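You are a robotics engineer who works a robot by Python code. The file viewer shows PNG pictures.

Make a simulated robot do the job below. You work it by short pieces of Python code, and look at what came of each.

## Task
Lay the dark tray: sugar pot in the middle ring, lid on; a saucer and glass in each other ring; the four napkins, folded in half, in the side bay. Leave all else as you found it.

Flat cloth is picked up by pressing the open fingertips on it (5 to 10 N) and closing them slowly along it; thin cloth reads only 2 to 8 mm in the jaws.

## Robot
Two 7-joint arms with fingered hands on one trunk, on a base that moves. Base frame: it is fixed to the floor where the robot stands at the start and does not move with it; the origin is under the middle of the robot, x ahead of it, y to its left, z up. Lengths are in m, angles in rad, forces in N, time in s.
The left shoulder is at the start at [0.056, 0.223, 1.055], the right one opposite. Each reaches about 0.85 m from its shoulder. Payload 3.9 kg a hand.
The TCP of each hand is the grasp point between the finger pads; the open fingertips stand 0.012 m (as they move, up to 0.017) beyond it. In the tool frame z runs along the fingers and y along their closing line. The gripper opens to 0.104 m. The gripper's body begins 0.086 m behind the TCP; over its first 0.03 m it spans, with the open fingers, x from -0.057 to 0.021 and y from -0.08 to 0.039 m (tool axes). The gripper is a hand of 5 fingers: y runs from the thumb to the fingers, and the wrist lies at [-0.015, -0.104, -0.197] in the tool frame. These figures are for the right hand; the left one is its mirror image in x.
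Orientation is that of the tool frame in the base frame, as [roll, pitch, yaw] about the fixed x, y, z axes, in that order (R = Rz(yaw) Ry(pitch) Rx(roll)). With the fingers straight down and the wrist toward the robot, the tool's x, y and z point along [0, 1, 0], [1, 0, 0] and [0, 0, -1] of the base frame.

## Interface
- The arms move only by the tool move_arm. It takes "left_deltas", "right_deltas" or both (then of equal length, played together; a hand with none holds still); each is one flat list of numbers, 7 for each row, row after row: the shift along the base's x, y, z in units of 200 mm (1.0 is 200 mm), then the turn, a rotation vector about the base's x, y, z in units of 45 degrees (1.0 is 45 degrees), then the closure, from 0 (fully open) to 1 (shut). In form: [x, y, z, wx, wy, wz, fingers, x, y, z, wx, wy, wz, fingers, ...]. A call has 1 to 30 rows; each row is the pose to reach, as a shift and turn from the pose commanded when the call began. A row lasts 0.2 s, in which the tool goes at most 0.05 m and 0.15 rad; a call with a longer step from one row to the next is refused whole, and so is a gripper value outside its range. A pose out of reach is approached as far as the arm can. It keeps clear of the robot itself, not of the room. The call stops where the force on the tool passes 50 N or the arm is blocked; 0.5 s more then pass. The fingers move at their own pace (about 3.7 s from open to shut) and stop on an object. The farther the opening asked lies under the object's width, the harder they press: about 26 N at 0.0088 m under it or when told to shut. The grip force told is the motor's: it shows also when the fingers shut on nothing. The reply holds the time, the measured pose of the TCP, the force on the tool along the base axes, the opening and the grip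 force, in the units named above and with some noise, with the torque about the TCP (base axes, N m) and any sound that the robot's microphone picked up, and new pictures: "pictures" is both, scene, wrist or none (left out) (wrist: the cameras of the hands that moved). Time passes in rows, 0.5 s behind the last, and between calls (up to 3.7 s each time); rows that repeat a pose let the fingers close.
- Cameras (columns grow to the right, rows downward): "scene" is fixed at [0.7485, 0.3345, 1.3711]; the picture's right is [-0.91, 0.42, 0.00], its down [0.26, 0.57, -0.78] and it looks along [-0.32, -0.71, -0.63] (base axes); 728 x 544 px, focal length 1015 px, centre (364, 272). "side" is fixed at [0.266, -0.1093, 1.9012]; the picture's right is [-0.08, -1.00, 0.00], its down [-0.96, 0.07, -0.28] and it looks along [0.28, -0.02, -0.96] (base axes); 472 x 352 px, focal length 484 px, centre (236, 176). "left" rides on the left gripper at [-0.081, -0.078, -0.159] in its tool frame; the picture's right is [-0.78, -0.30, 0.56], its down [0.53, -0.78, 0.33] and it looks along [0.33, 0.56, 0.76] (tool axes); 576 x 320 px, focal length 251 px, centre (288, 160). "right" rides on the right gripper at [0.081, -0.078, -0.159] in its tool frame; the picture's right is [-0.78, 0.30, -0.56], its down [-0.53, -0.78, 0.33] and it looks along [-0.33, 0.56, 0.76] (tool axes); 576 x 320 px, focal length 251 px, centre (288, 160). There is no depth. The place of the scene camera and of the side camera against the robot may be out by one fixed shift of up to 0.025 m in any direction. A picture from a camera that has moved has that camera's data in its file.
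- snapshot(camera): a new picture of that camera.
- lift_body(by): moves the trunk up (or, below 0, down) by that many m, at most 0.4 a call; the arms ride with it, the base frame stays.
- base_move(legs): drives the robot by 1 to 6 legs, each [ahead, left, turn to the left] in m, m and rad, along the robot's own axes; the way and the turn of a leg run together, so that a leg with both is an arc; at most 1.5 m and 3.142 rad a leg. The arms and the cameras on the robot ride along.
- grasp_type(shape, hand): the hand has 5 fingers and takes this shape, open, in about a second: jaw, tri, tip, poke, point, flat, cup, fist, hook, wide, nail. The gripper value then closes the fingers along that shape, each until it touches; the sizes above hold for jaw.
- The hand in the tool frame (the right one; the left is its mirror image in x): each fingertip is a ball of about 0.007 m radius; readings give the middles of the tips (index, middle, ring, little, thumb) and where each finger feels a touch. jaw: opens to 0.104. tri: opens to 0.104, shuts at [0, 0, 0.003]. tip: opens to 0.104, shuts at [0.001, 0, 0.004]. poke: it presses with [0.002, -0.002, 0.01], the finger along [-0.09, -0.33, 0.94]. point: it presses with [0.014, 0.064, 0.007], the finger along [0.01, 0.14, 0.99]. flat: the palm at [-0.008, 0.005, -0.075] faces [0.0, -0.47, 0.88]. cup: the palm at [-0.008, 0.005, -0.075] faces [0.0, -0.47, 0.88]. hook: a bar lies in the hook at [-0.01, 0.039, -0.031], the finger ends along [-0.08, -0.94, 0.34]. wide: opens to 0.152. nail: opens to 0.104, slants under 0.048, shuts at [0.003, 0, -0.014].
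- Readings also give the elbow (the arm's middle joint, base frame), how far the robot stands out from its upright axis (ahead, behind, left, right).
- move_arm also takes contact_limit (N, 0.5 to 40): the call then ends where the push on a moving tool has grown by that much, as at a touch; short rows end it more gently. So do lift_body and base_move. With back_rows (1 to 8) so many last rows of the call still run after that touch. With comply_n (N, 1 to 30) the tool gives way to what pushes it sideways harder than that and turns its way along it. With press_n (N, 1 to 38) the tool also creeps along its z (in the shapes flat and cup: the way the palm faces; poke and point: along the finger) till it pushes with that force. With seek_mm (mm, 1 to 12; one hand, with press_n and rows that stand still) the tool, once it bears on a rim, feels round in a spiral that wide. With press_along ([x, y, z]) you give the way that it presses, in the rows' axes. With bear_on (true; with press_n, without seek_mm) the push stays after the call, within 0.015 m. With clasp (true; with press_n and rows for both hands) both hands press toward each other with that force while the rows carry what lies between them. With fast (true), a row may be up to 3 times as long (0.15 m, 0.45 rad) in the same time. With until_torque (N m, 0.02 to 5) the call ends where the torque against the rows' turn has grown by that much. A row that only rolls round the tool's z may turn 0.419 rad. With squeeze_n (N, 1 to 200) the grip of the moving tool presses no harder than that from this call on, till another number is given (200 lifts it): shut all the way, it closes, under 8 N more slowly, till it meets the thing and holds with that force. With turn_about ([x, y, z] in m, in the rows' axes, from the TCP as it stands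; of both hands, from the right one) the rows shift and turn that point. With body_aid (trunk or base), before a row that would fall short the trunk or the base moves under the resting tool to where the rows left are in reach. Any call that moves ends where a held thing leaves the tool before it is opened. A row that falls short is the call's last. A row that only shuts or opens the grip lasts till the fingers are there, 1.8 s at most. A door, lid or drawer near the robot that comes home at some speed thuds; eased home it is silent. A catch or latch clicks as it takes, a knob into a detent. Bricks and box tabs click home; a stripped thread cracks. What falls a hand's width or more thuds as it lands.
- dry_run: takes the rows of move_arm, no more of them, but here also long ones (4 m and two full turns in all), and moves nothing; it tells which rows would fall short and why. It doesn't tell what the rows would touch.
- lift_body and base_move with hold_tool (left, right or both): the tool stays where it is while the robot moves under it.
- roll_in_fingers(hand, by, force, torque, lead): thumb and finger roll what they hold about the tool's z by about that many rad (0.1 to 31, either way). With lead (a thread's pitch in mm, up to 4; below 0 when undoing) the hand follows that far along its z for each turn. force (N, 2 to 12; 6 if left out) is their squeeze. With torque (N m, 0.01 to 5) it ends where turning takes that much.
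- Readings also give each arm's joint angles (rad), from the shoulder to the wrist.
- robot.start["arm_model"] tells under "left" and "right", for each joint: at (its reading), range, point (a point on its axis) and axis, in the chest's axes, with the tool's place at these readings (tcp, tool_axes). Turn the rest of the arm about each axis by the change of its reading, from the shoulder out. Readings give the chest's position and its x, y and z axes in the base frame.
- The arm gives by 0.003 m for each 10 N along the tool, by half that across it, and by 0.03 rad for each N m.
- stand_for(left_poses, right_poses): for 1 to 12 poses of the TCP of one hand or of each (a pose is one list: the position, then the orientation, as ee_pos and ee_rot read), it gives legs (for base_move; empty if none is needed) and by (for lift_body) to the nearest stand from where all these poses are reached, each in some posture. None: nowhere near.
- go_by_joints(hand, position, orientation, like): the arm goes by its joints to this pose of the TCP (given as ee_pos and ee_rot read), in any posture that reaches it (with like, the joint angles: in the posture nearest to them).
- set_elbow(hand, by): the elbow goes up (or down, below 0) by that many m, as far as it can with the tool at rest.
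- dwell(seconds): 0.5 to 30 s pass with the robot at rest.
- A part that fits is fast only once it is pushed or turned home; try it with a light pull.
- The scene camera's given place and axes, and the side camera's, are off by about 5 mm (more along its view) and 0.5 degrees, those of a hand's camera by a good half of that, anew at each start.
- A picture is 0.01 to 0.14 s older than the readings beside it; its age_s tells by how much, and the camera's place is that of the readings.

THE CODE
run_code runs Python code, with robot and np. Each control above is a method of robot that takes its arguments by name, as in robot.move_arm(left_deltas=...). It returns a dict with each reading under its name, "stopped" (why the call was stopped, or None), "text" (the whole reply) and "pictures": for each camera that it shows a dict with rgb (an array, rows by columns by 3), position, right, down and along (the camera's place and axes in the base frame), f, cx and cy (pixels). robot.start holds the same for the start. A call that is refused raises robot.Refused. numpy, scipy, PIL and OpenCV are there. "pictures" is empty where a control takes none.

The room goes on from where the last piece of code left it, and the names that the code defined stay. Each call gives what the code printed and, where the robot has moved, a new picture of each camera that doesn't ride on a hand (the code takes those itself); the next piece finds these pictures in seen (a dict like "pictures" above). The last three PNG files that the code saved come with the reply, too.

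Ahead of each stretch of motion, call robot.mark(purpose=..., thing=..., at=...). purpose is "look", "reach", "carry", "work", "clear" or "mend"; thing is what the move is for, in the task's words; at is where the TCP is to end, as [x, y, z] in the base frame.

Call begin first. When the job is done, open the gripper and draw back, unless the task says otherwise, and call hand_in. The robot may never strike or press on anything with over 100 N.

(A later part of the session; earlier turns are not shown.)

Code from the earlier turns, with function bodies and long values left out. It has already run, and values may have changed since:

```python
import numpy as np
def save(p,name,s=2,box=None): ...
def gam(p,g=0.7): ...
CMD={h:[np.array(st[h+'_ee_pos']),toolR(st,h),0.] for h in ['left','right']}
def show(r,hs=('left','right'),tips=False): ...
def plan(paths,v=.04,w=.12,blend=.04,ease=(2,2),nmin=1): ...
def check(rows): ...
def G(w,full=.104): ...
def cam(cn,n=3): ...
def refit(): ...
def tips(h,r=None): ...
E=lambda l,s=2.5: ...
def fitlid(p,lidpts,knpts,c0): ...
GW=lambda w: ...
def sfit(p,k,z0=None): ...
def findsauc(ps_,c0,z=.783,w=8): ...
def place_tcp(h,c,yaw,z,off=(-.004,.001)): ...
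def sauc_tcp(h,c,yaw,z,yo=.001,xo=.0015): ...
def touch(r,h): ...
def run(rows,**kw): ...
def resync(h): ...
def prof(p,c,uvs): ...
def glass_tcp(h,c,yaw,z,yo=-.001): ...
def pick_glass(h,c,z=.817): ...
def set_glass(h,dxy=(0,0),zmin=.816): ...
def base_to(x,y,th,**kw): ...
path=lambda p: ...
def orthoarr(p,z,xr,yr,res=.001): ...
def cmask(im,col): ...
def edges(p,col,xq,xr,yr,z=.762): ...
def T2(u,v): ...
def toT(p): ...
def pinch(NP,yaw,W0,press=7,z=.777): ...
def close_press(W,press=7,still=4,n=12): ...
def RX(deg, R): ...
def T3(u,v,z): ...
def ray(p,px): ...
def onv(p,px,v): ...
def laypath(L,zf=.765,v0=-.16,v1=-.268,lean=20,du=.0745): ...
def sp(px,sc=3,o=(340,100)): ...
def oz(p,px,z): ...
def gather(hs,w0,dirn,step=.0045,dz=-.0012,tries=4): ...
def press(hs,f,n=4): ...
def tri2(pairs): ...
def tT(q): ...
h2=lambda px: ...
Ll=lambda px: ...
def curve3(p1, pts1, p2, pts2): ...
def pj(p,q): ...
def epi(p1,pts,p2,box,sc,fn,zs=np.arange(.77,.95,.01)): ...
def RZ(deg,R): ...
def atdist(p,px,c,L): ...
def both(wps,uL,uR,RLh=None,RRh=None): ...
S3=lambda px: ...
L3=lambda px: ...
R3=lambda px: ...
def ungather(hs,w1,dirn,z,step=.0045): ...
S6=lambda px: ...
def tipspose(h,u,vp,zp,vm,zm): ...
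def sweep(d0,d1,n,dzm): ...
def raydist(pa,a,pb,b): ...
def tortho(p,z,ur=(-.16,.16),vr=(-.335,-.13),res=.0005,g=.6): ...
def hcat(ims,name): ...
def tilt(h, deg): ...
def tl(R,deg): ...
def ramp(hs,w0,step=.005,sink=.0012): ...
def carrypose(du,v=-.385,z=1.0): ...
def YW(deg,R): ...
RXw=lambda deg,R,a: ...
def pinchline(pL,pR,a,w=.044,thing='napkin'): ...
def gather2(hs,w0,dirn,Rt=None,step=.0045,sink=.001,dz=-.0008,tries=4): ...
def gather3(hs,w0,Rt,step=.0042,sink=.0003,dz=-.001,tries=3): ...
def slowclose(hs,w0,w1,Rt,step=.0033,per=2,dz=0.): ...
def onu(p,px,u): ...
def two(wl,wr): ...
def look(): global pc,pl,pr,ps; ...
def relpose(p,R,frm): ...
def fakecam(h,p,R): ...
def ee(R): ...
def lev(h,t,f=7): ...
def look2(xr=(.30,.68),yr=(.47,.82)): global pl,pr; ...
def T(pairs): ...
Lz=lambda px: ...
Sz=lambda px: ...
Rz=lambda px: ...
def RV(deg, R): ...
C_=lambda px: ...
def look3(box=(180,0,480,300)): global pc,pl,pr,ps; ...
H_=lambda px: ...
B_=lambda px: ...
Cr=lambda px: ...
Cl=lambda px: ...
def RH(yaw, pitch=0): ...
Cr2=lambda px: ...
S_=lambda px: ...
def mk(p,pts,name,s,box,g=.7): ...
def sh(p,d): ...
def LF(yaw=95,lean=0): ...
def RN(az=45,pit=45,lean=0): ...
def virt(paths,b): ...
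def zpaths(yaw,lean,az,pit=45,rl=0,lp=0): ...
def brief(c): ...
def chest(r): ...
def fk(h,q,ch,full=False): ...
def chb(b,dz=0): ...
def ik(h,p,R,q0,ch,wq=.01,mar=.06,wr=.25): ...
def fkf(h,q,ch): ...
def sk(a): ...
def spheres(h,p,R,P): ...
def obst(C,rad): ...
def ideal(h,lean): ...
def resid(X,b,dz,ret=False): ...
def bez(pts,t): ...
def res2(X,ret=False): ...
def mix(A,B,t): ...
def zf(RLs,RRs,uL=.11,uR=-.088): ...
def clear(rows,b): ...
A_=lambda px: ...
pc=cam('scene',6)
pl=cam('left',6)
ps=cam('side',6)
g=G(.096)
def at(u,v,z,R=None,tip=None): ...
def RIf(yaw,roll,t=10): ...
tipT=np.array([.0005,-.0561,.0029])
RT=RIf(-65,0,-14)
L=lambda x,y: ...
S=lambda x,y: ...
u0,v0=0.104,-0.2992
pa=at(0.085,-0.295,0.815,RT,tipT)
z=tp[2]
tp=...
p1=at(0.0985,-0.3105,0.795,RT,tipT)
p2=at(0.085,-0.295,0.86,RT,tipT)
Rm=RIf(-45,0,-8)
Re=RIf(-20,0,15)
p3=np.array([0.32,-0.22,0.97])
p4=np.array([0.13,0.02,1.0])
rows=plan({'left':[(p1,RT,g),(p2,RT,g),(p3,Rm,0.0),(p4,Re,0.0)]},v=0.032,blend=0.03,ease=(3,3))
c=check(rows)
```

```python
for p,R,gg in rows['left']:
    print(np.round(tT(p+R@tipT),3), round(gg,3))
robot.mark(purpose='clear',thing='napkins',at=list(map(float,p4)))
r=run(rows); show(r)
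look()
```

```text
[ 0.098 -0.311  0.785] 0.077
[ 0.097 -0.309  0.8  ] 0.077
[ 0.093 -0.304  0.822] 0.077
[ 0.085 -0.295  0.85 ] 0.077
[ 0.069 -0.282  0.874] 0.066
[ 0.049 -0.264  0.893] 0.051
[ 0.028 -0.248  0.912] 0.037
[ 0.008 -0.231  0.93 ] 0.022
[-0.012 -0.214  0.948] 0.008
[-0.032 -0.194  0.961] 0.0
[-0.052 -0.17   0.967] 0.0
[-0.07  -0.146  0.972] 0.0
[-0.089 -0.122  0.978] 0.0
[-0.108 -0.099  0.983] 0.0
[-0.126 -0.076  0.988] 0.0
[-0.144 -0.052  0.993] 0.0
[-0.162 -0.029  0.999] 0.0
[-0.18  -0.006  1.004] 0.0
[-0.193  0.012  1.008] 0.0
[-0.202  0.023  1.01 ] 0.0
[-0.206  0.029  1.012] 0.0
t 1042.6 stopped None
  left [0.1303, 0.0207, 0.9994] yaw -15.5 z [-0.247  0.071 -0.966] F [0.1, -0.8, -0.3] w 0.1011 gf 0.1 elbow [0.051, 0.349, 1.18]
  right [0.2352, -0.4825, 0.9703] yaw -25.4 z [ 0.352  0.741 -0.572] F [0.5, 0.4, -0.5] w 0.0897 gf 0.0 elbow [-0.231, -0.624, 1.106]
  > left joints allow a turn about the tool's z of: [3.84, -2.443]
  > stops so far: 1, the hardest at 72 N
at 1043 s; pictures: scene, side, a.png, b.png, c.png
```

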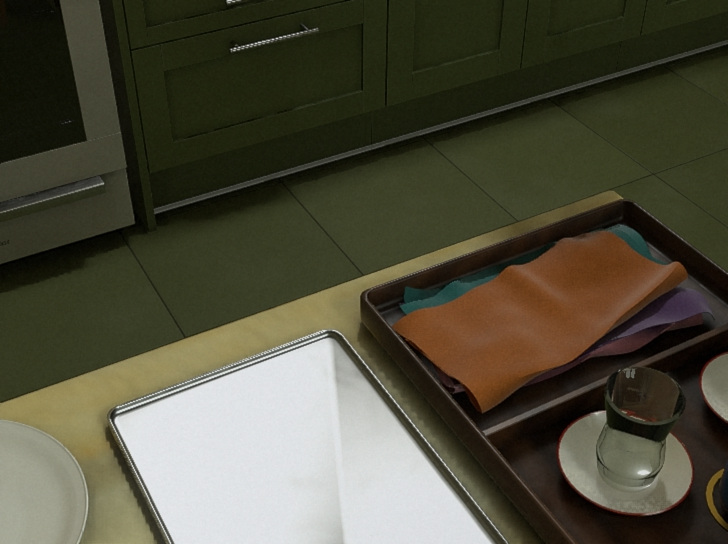

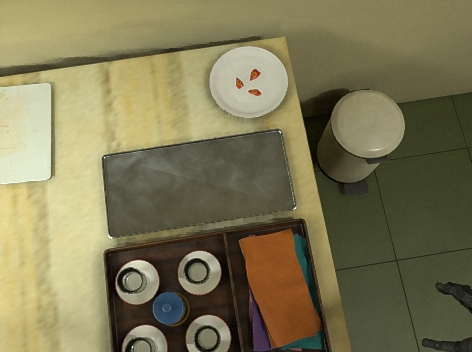

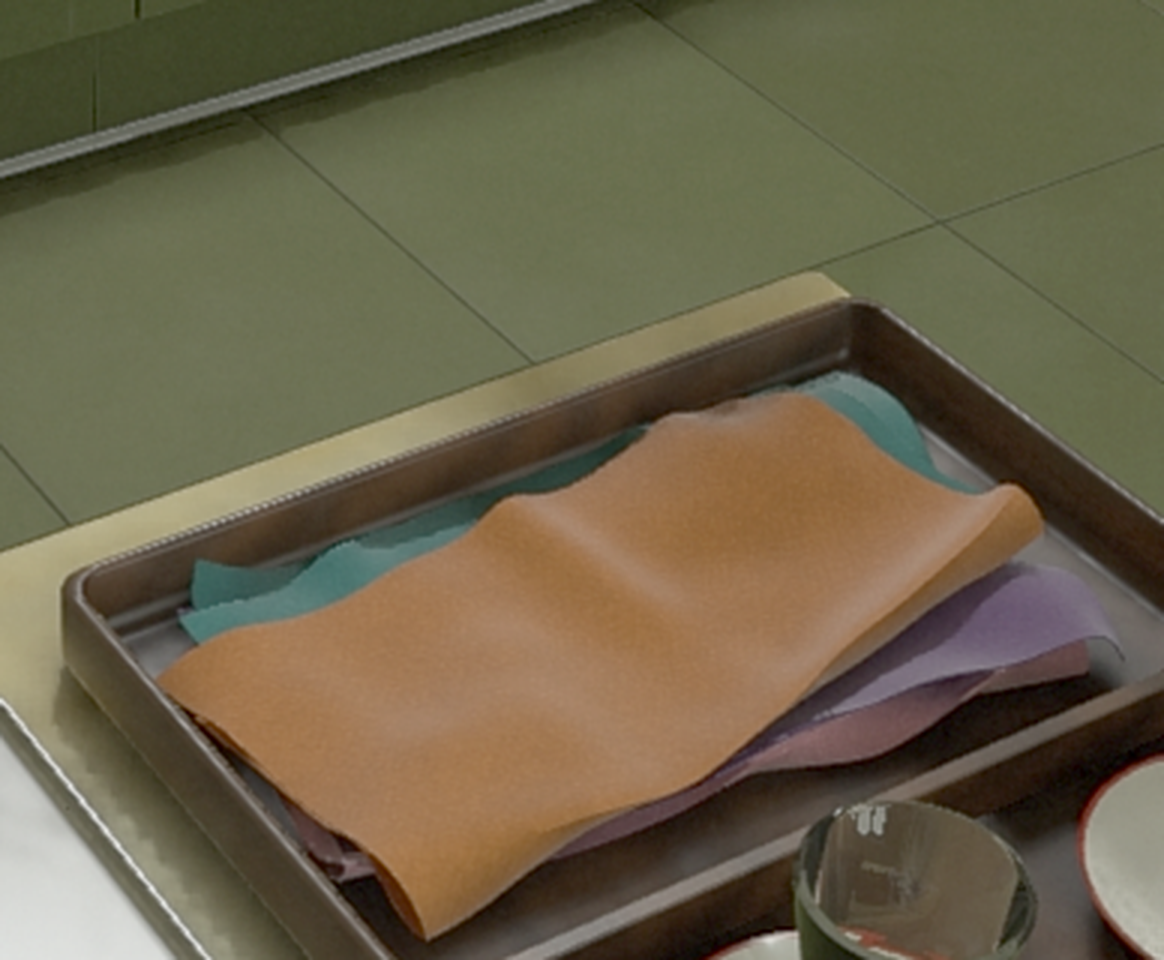

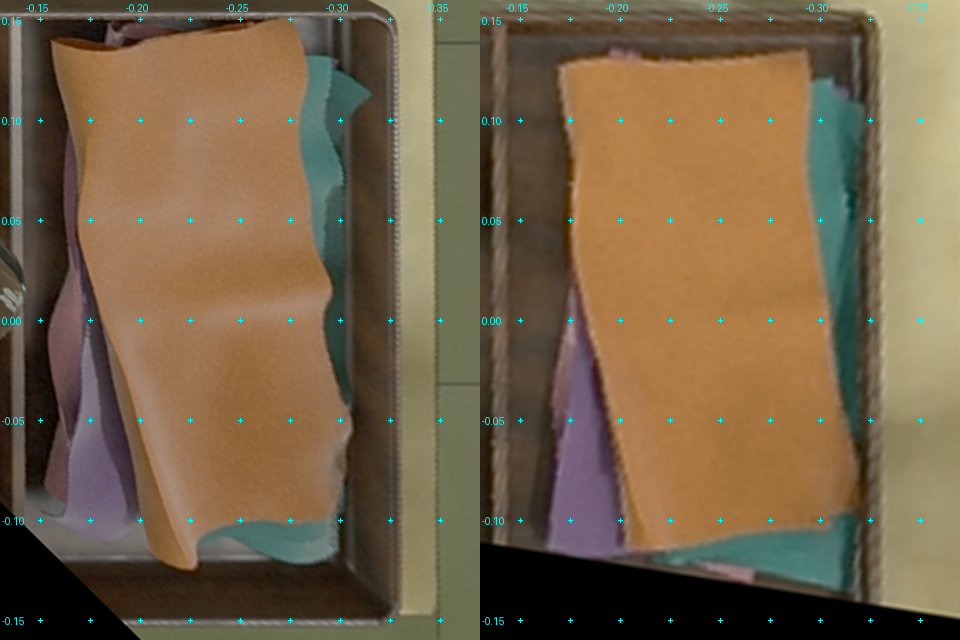

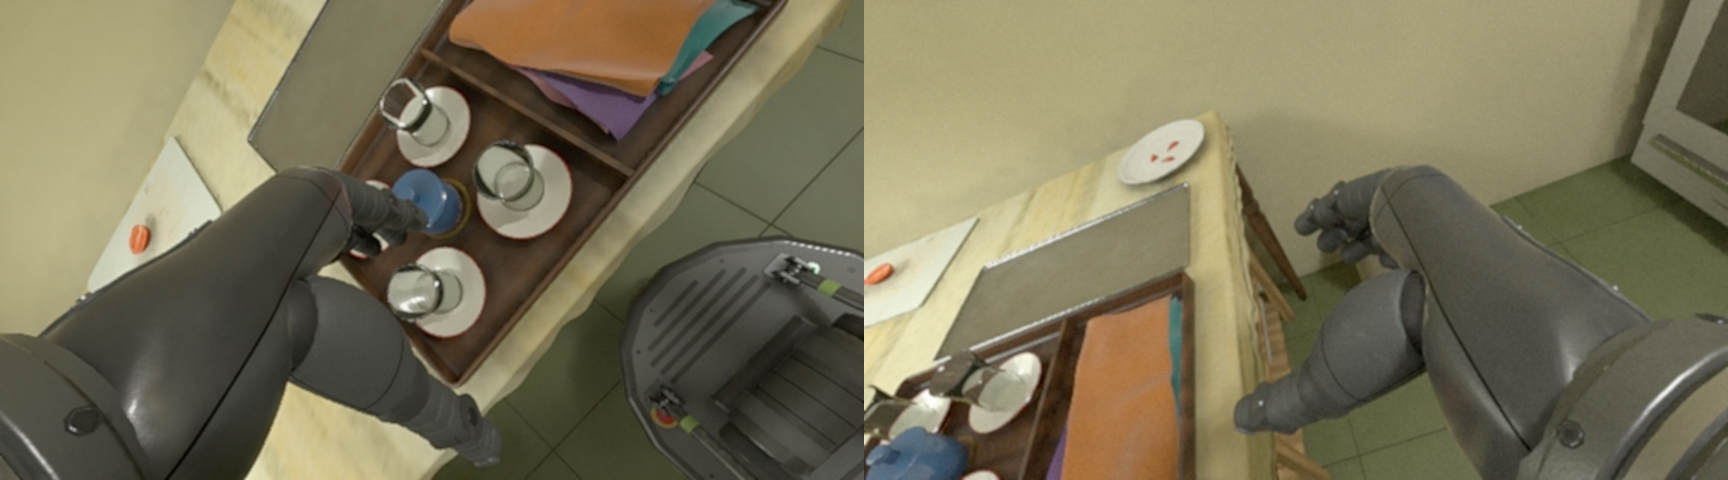

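```python
save(gam(ps,0.6),'a.png',5,(90,205,345,352))
save(gam(pl,0.7),'b.png',4,(215,0,530,270))
save(gam(ps,0.6),'c.png',14,(270,215,325,265))
print('teal far top',tT(oz(pc,(340+180/3,100+619/3),0.779)))
print('teal far bot',onv(pc,(340+197/3,100+560/3),-0.322))
```

```text
teal far top [ 0.1248 -0.3057  0.779 ]
teal far bot [ 0.1094 -0.322   0.7836]
at 1043 s; pictures: a.png, b.png, c.png
```

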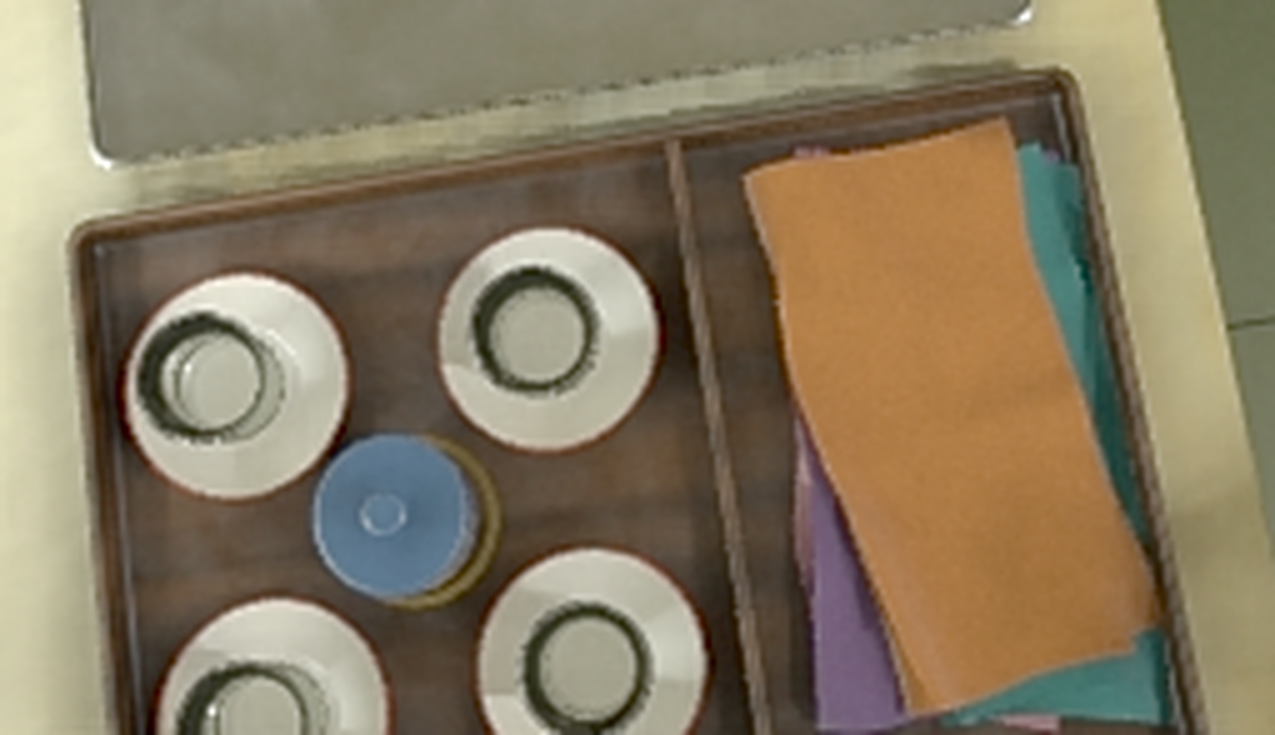

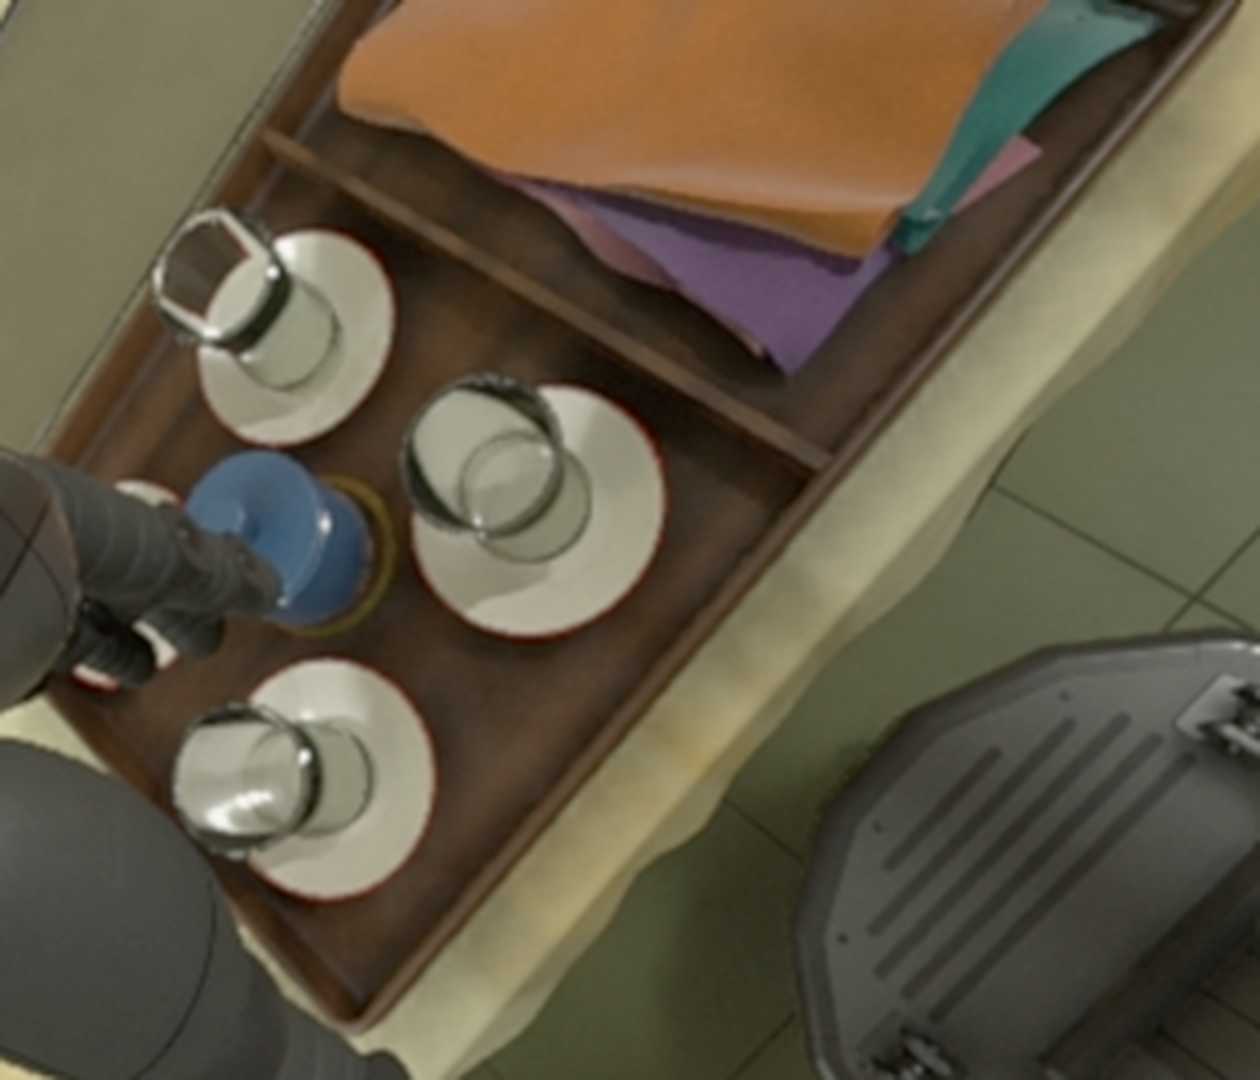

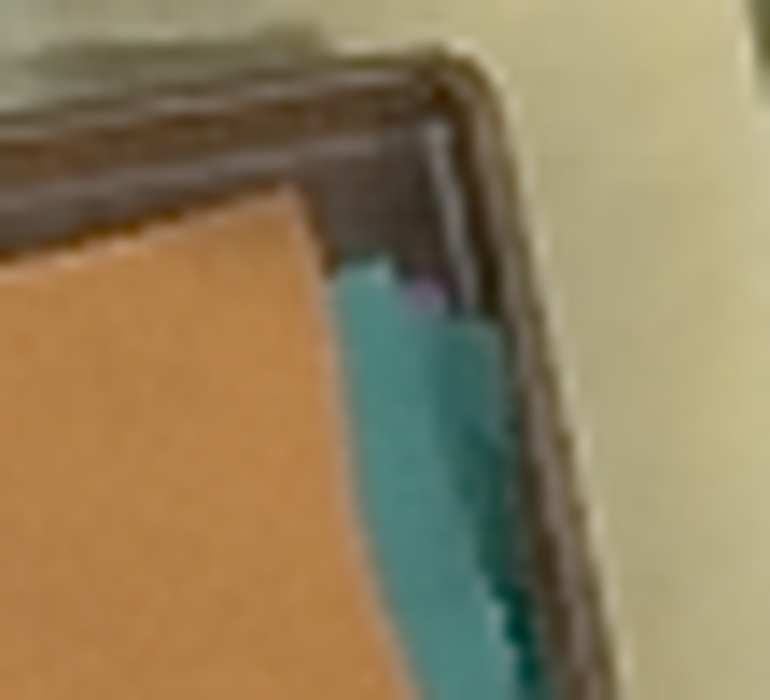

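```python
from PIL import Image
s0=robot.start['pictures']
print(s0.keys())
a=np.hstack([s0['side']['rgb'],ps['rgb']]).astype(np.uint8)
Image.fromarray(a).resize((a.shape[1]*2,a.shape[0]*2),Image.LANCZOS).save('a.png')
b=np.hstack([s0['scene']['rgb'],pc['rgb']]).astype(np.uint8)
Image.fromarray(b).save('b.png')
```

```text
dict_keys(['scene', 'right', 'left', 'side'])
at 1043 s; pictures: a.png, b.png
```

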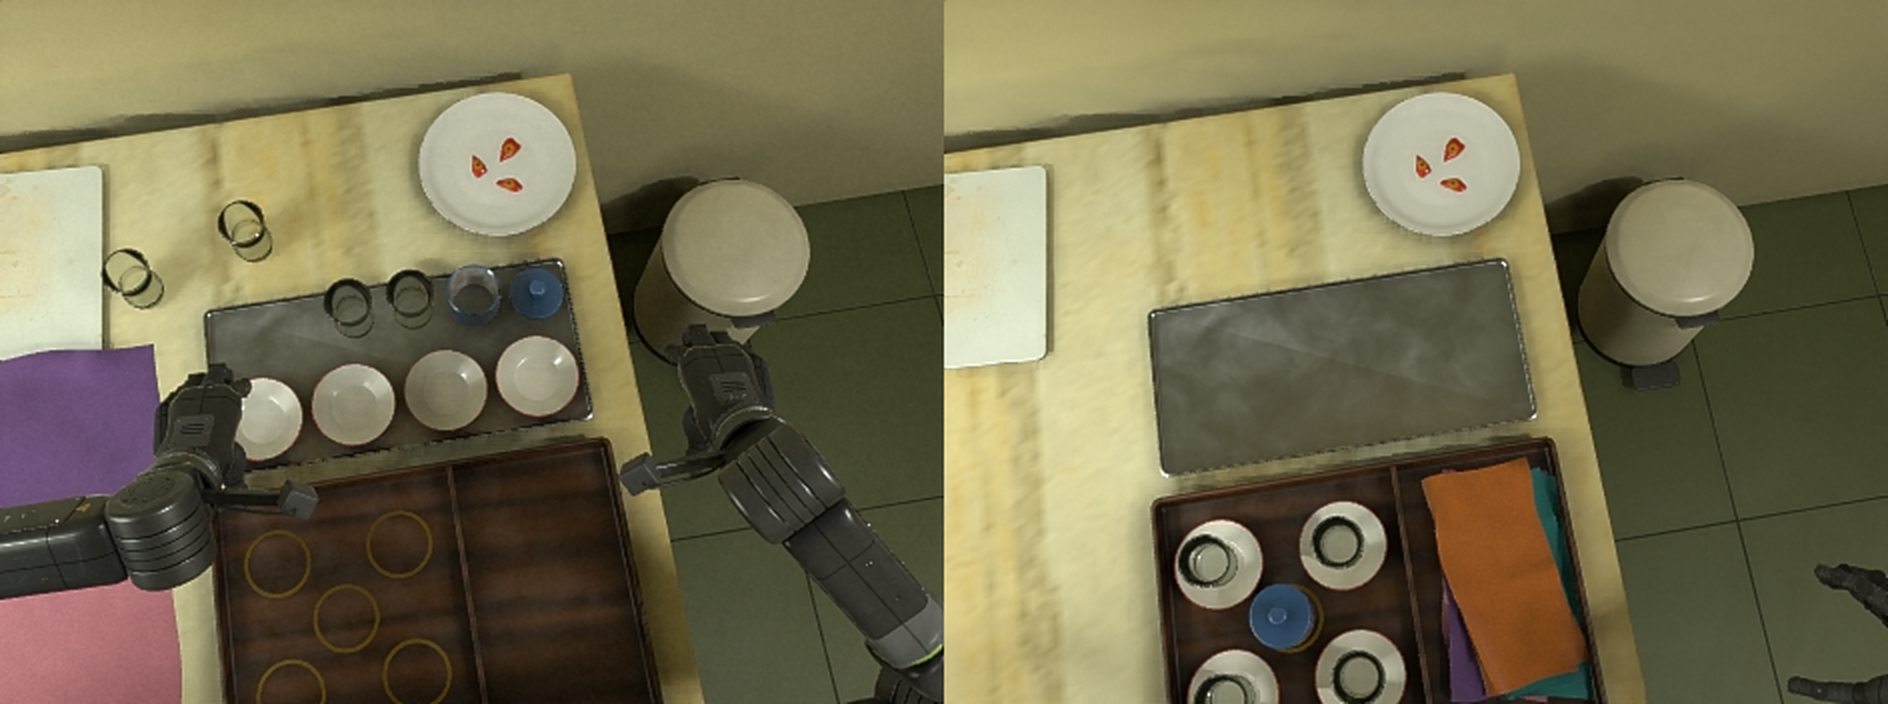

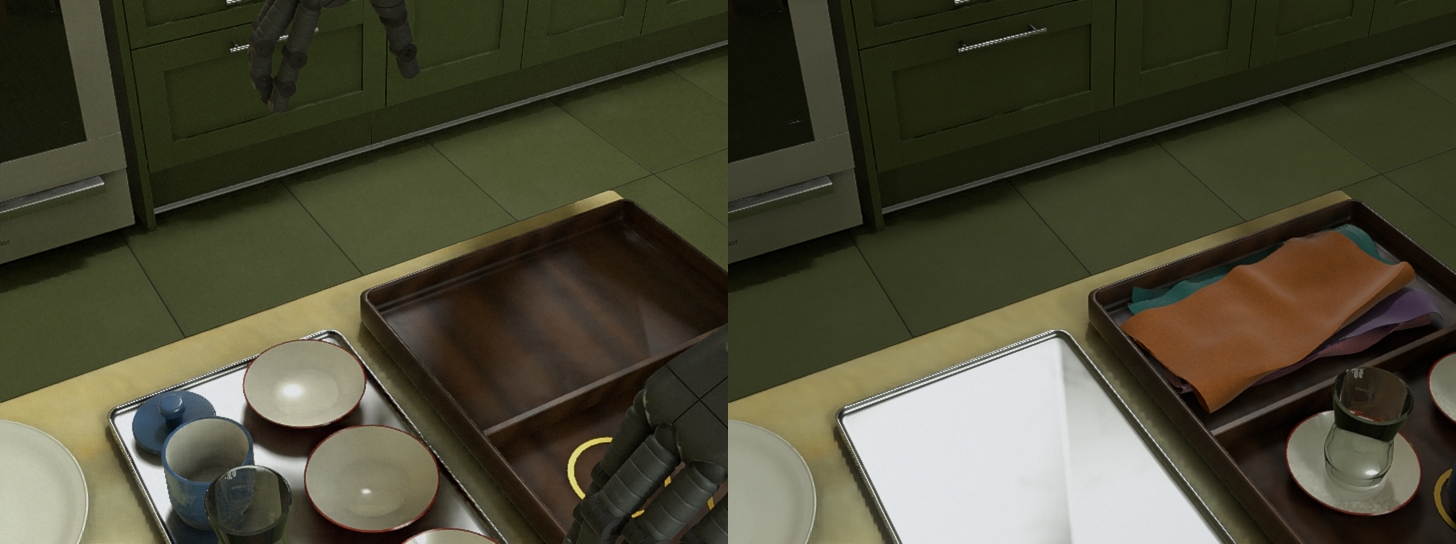

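Request:
hand_in()

```text
Handed in.
```

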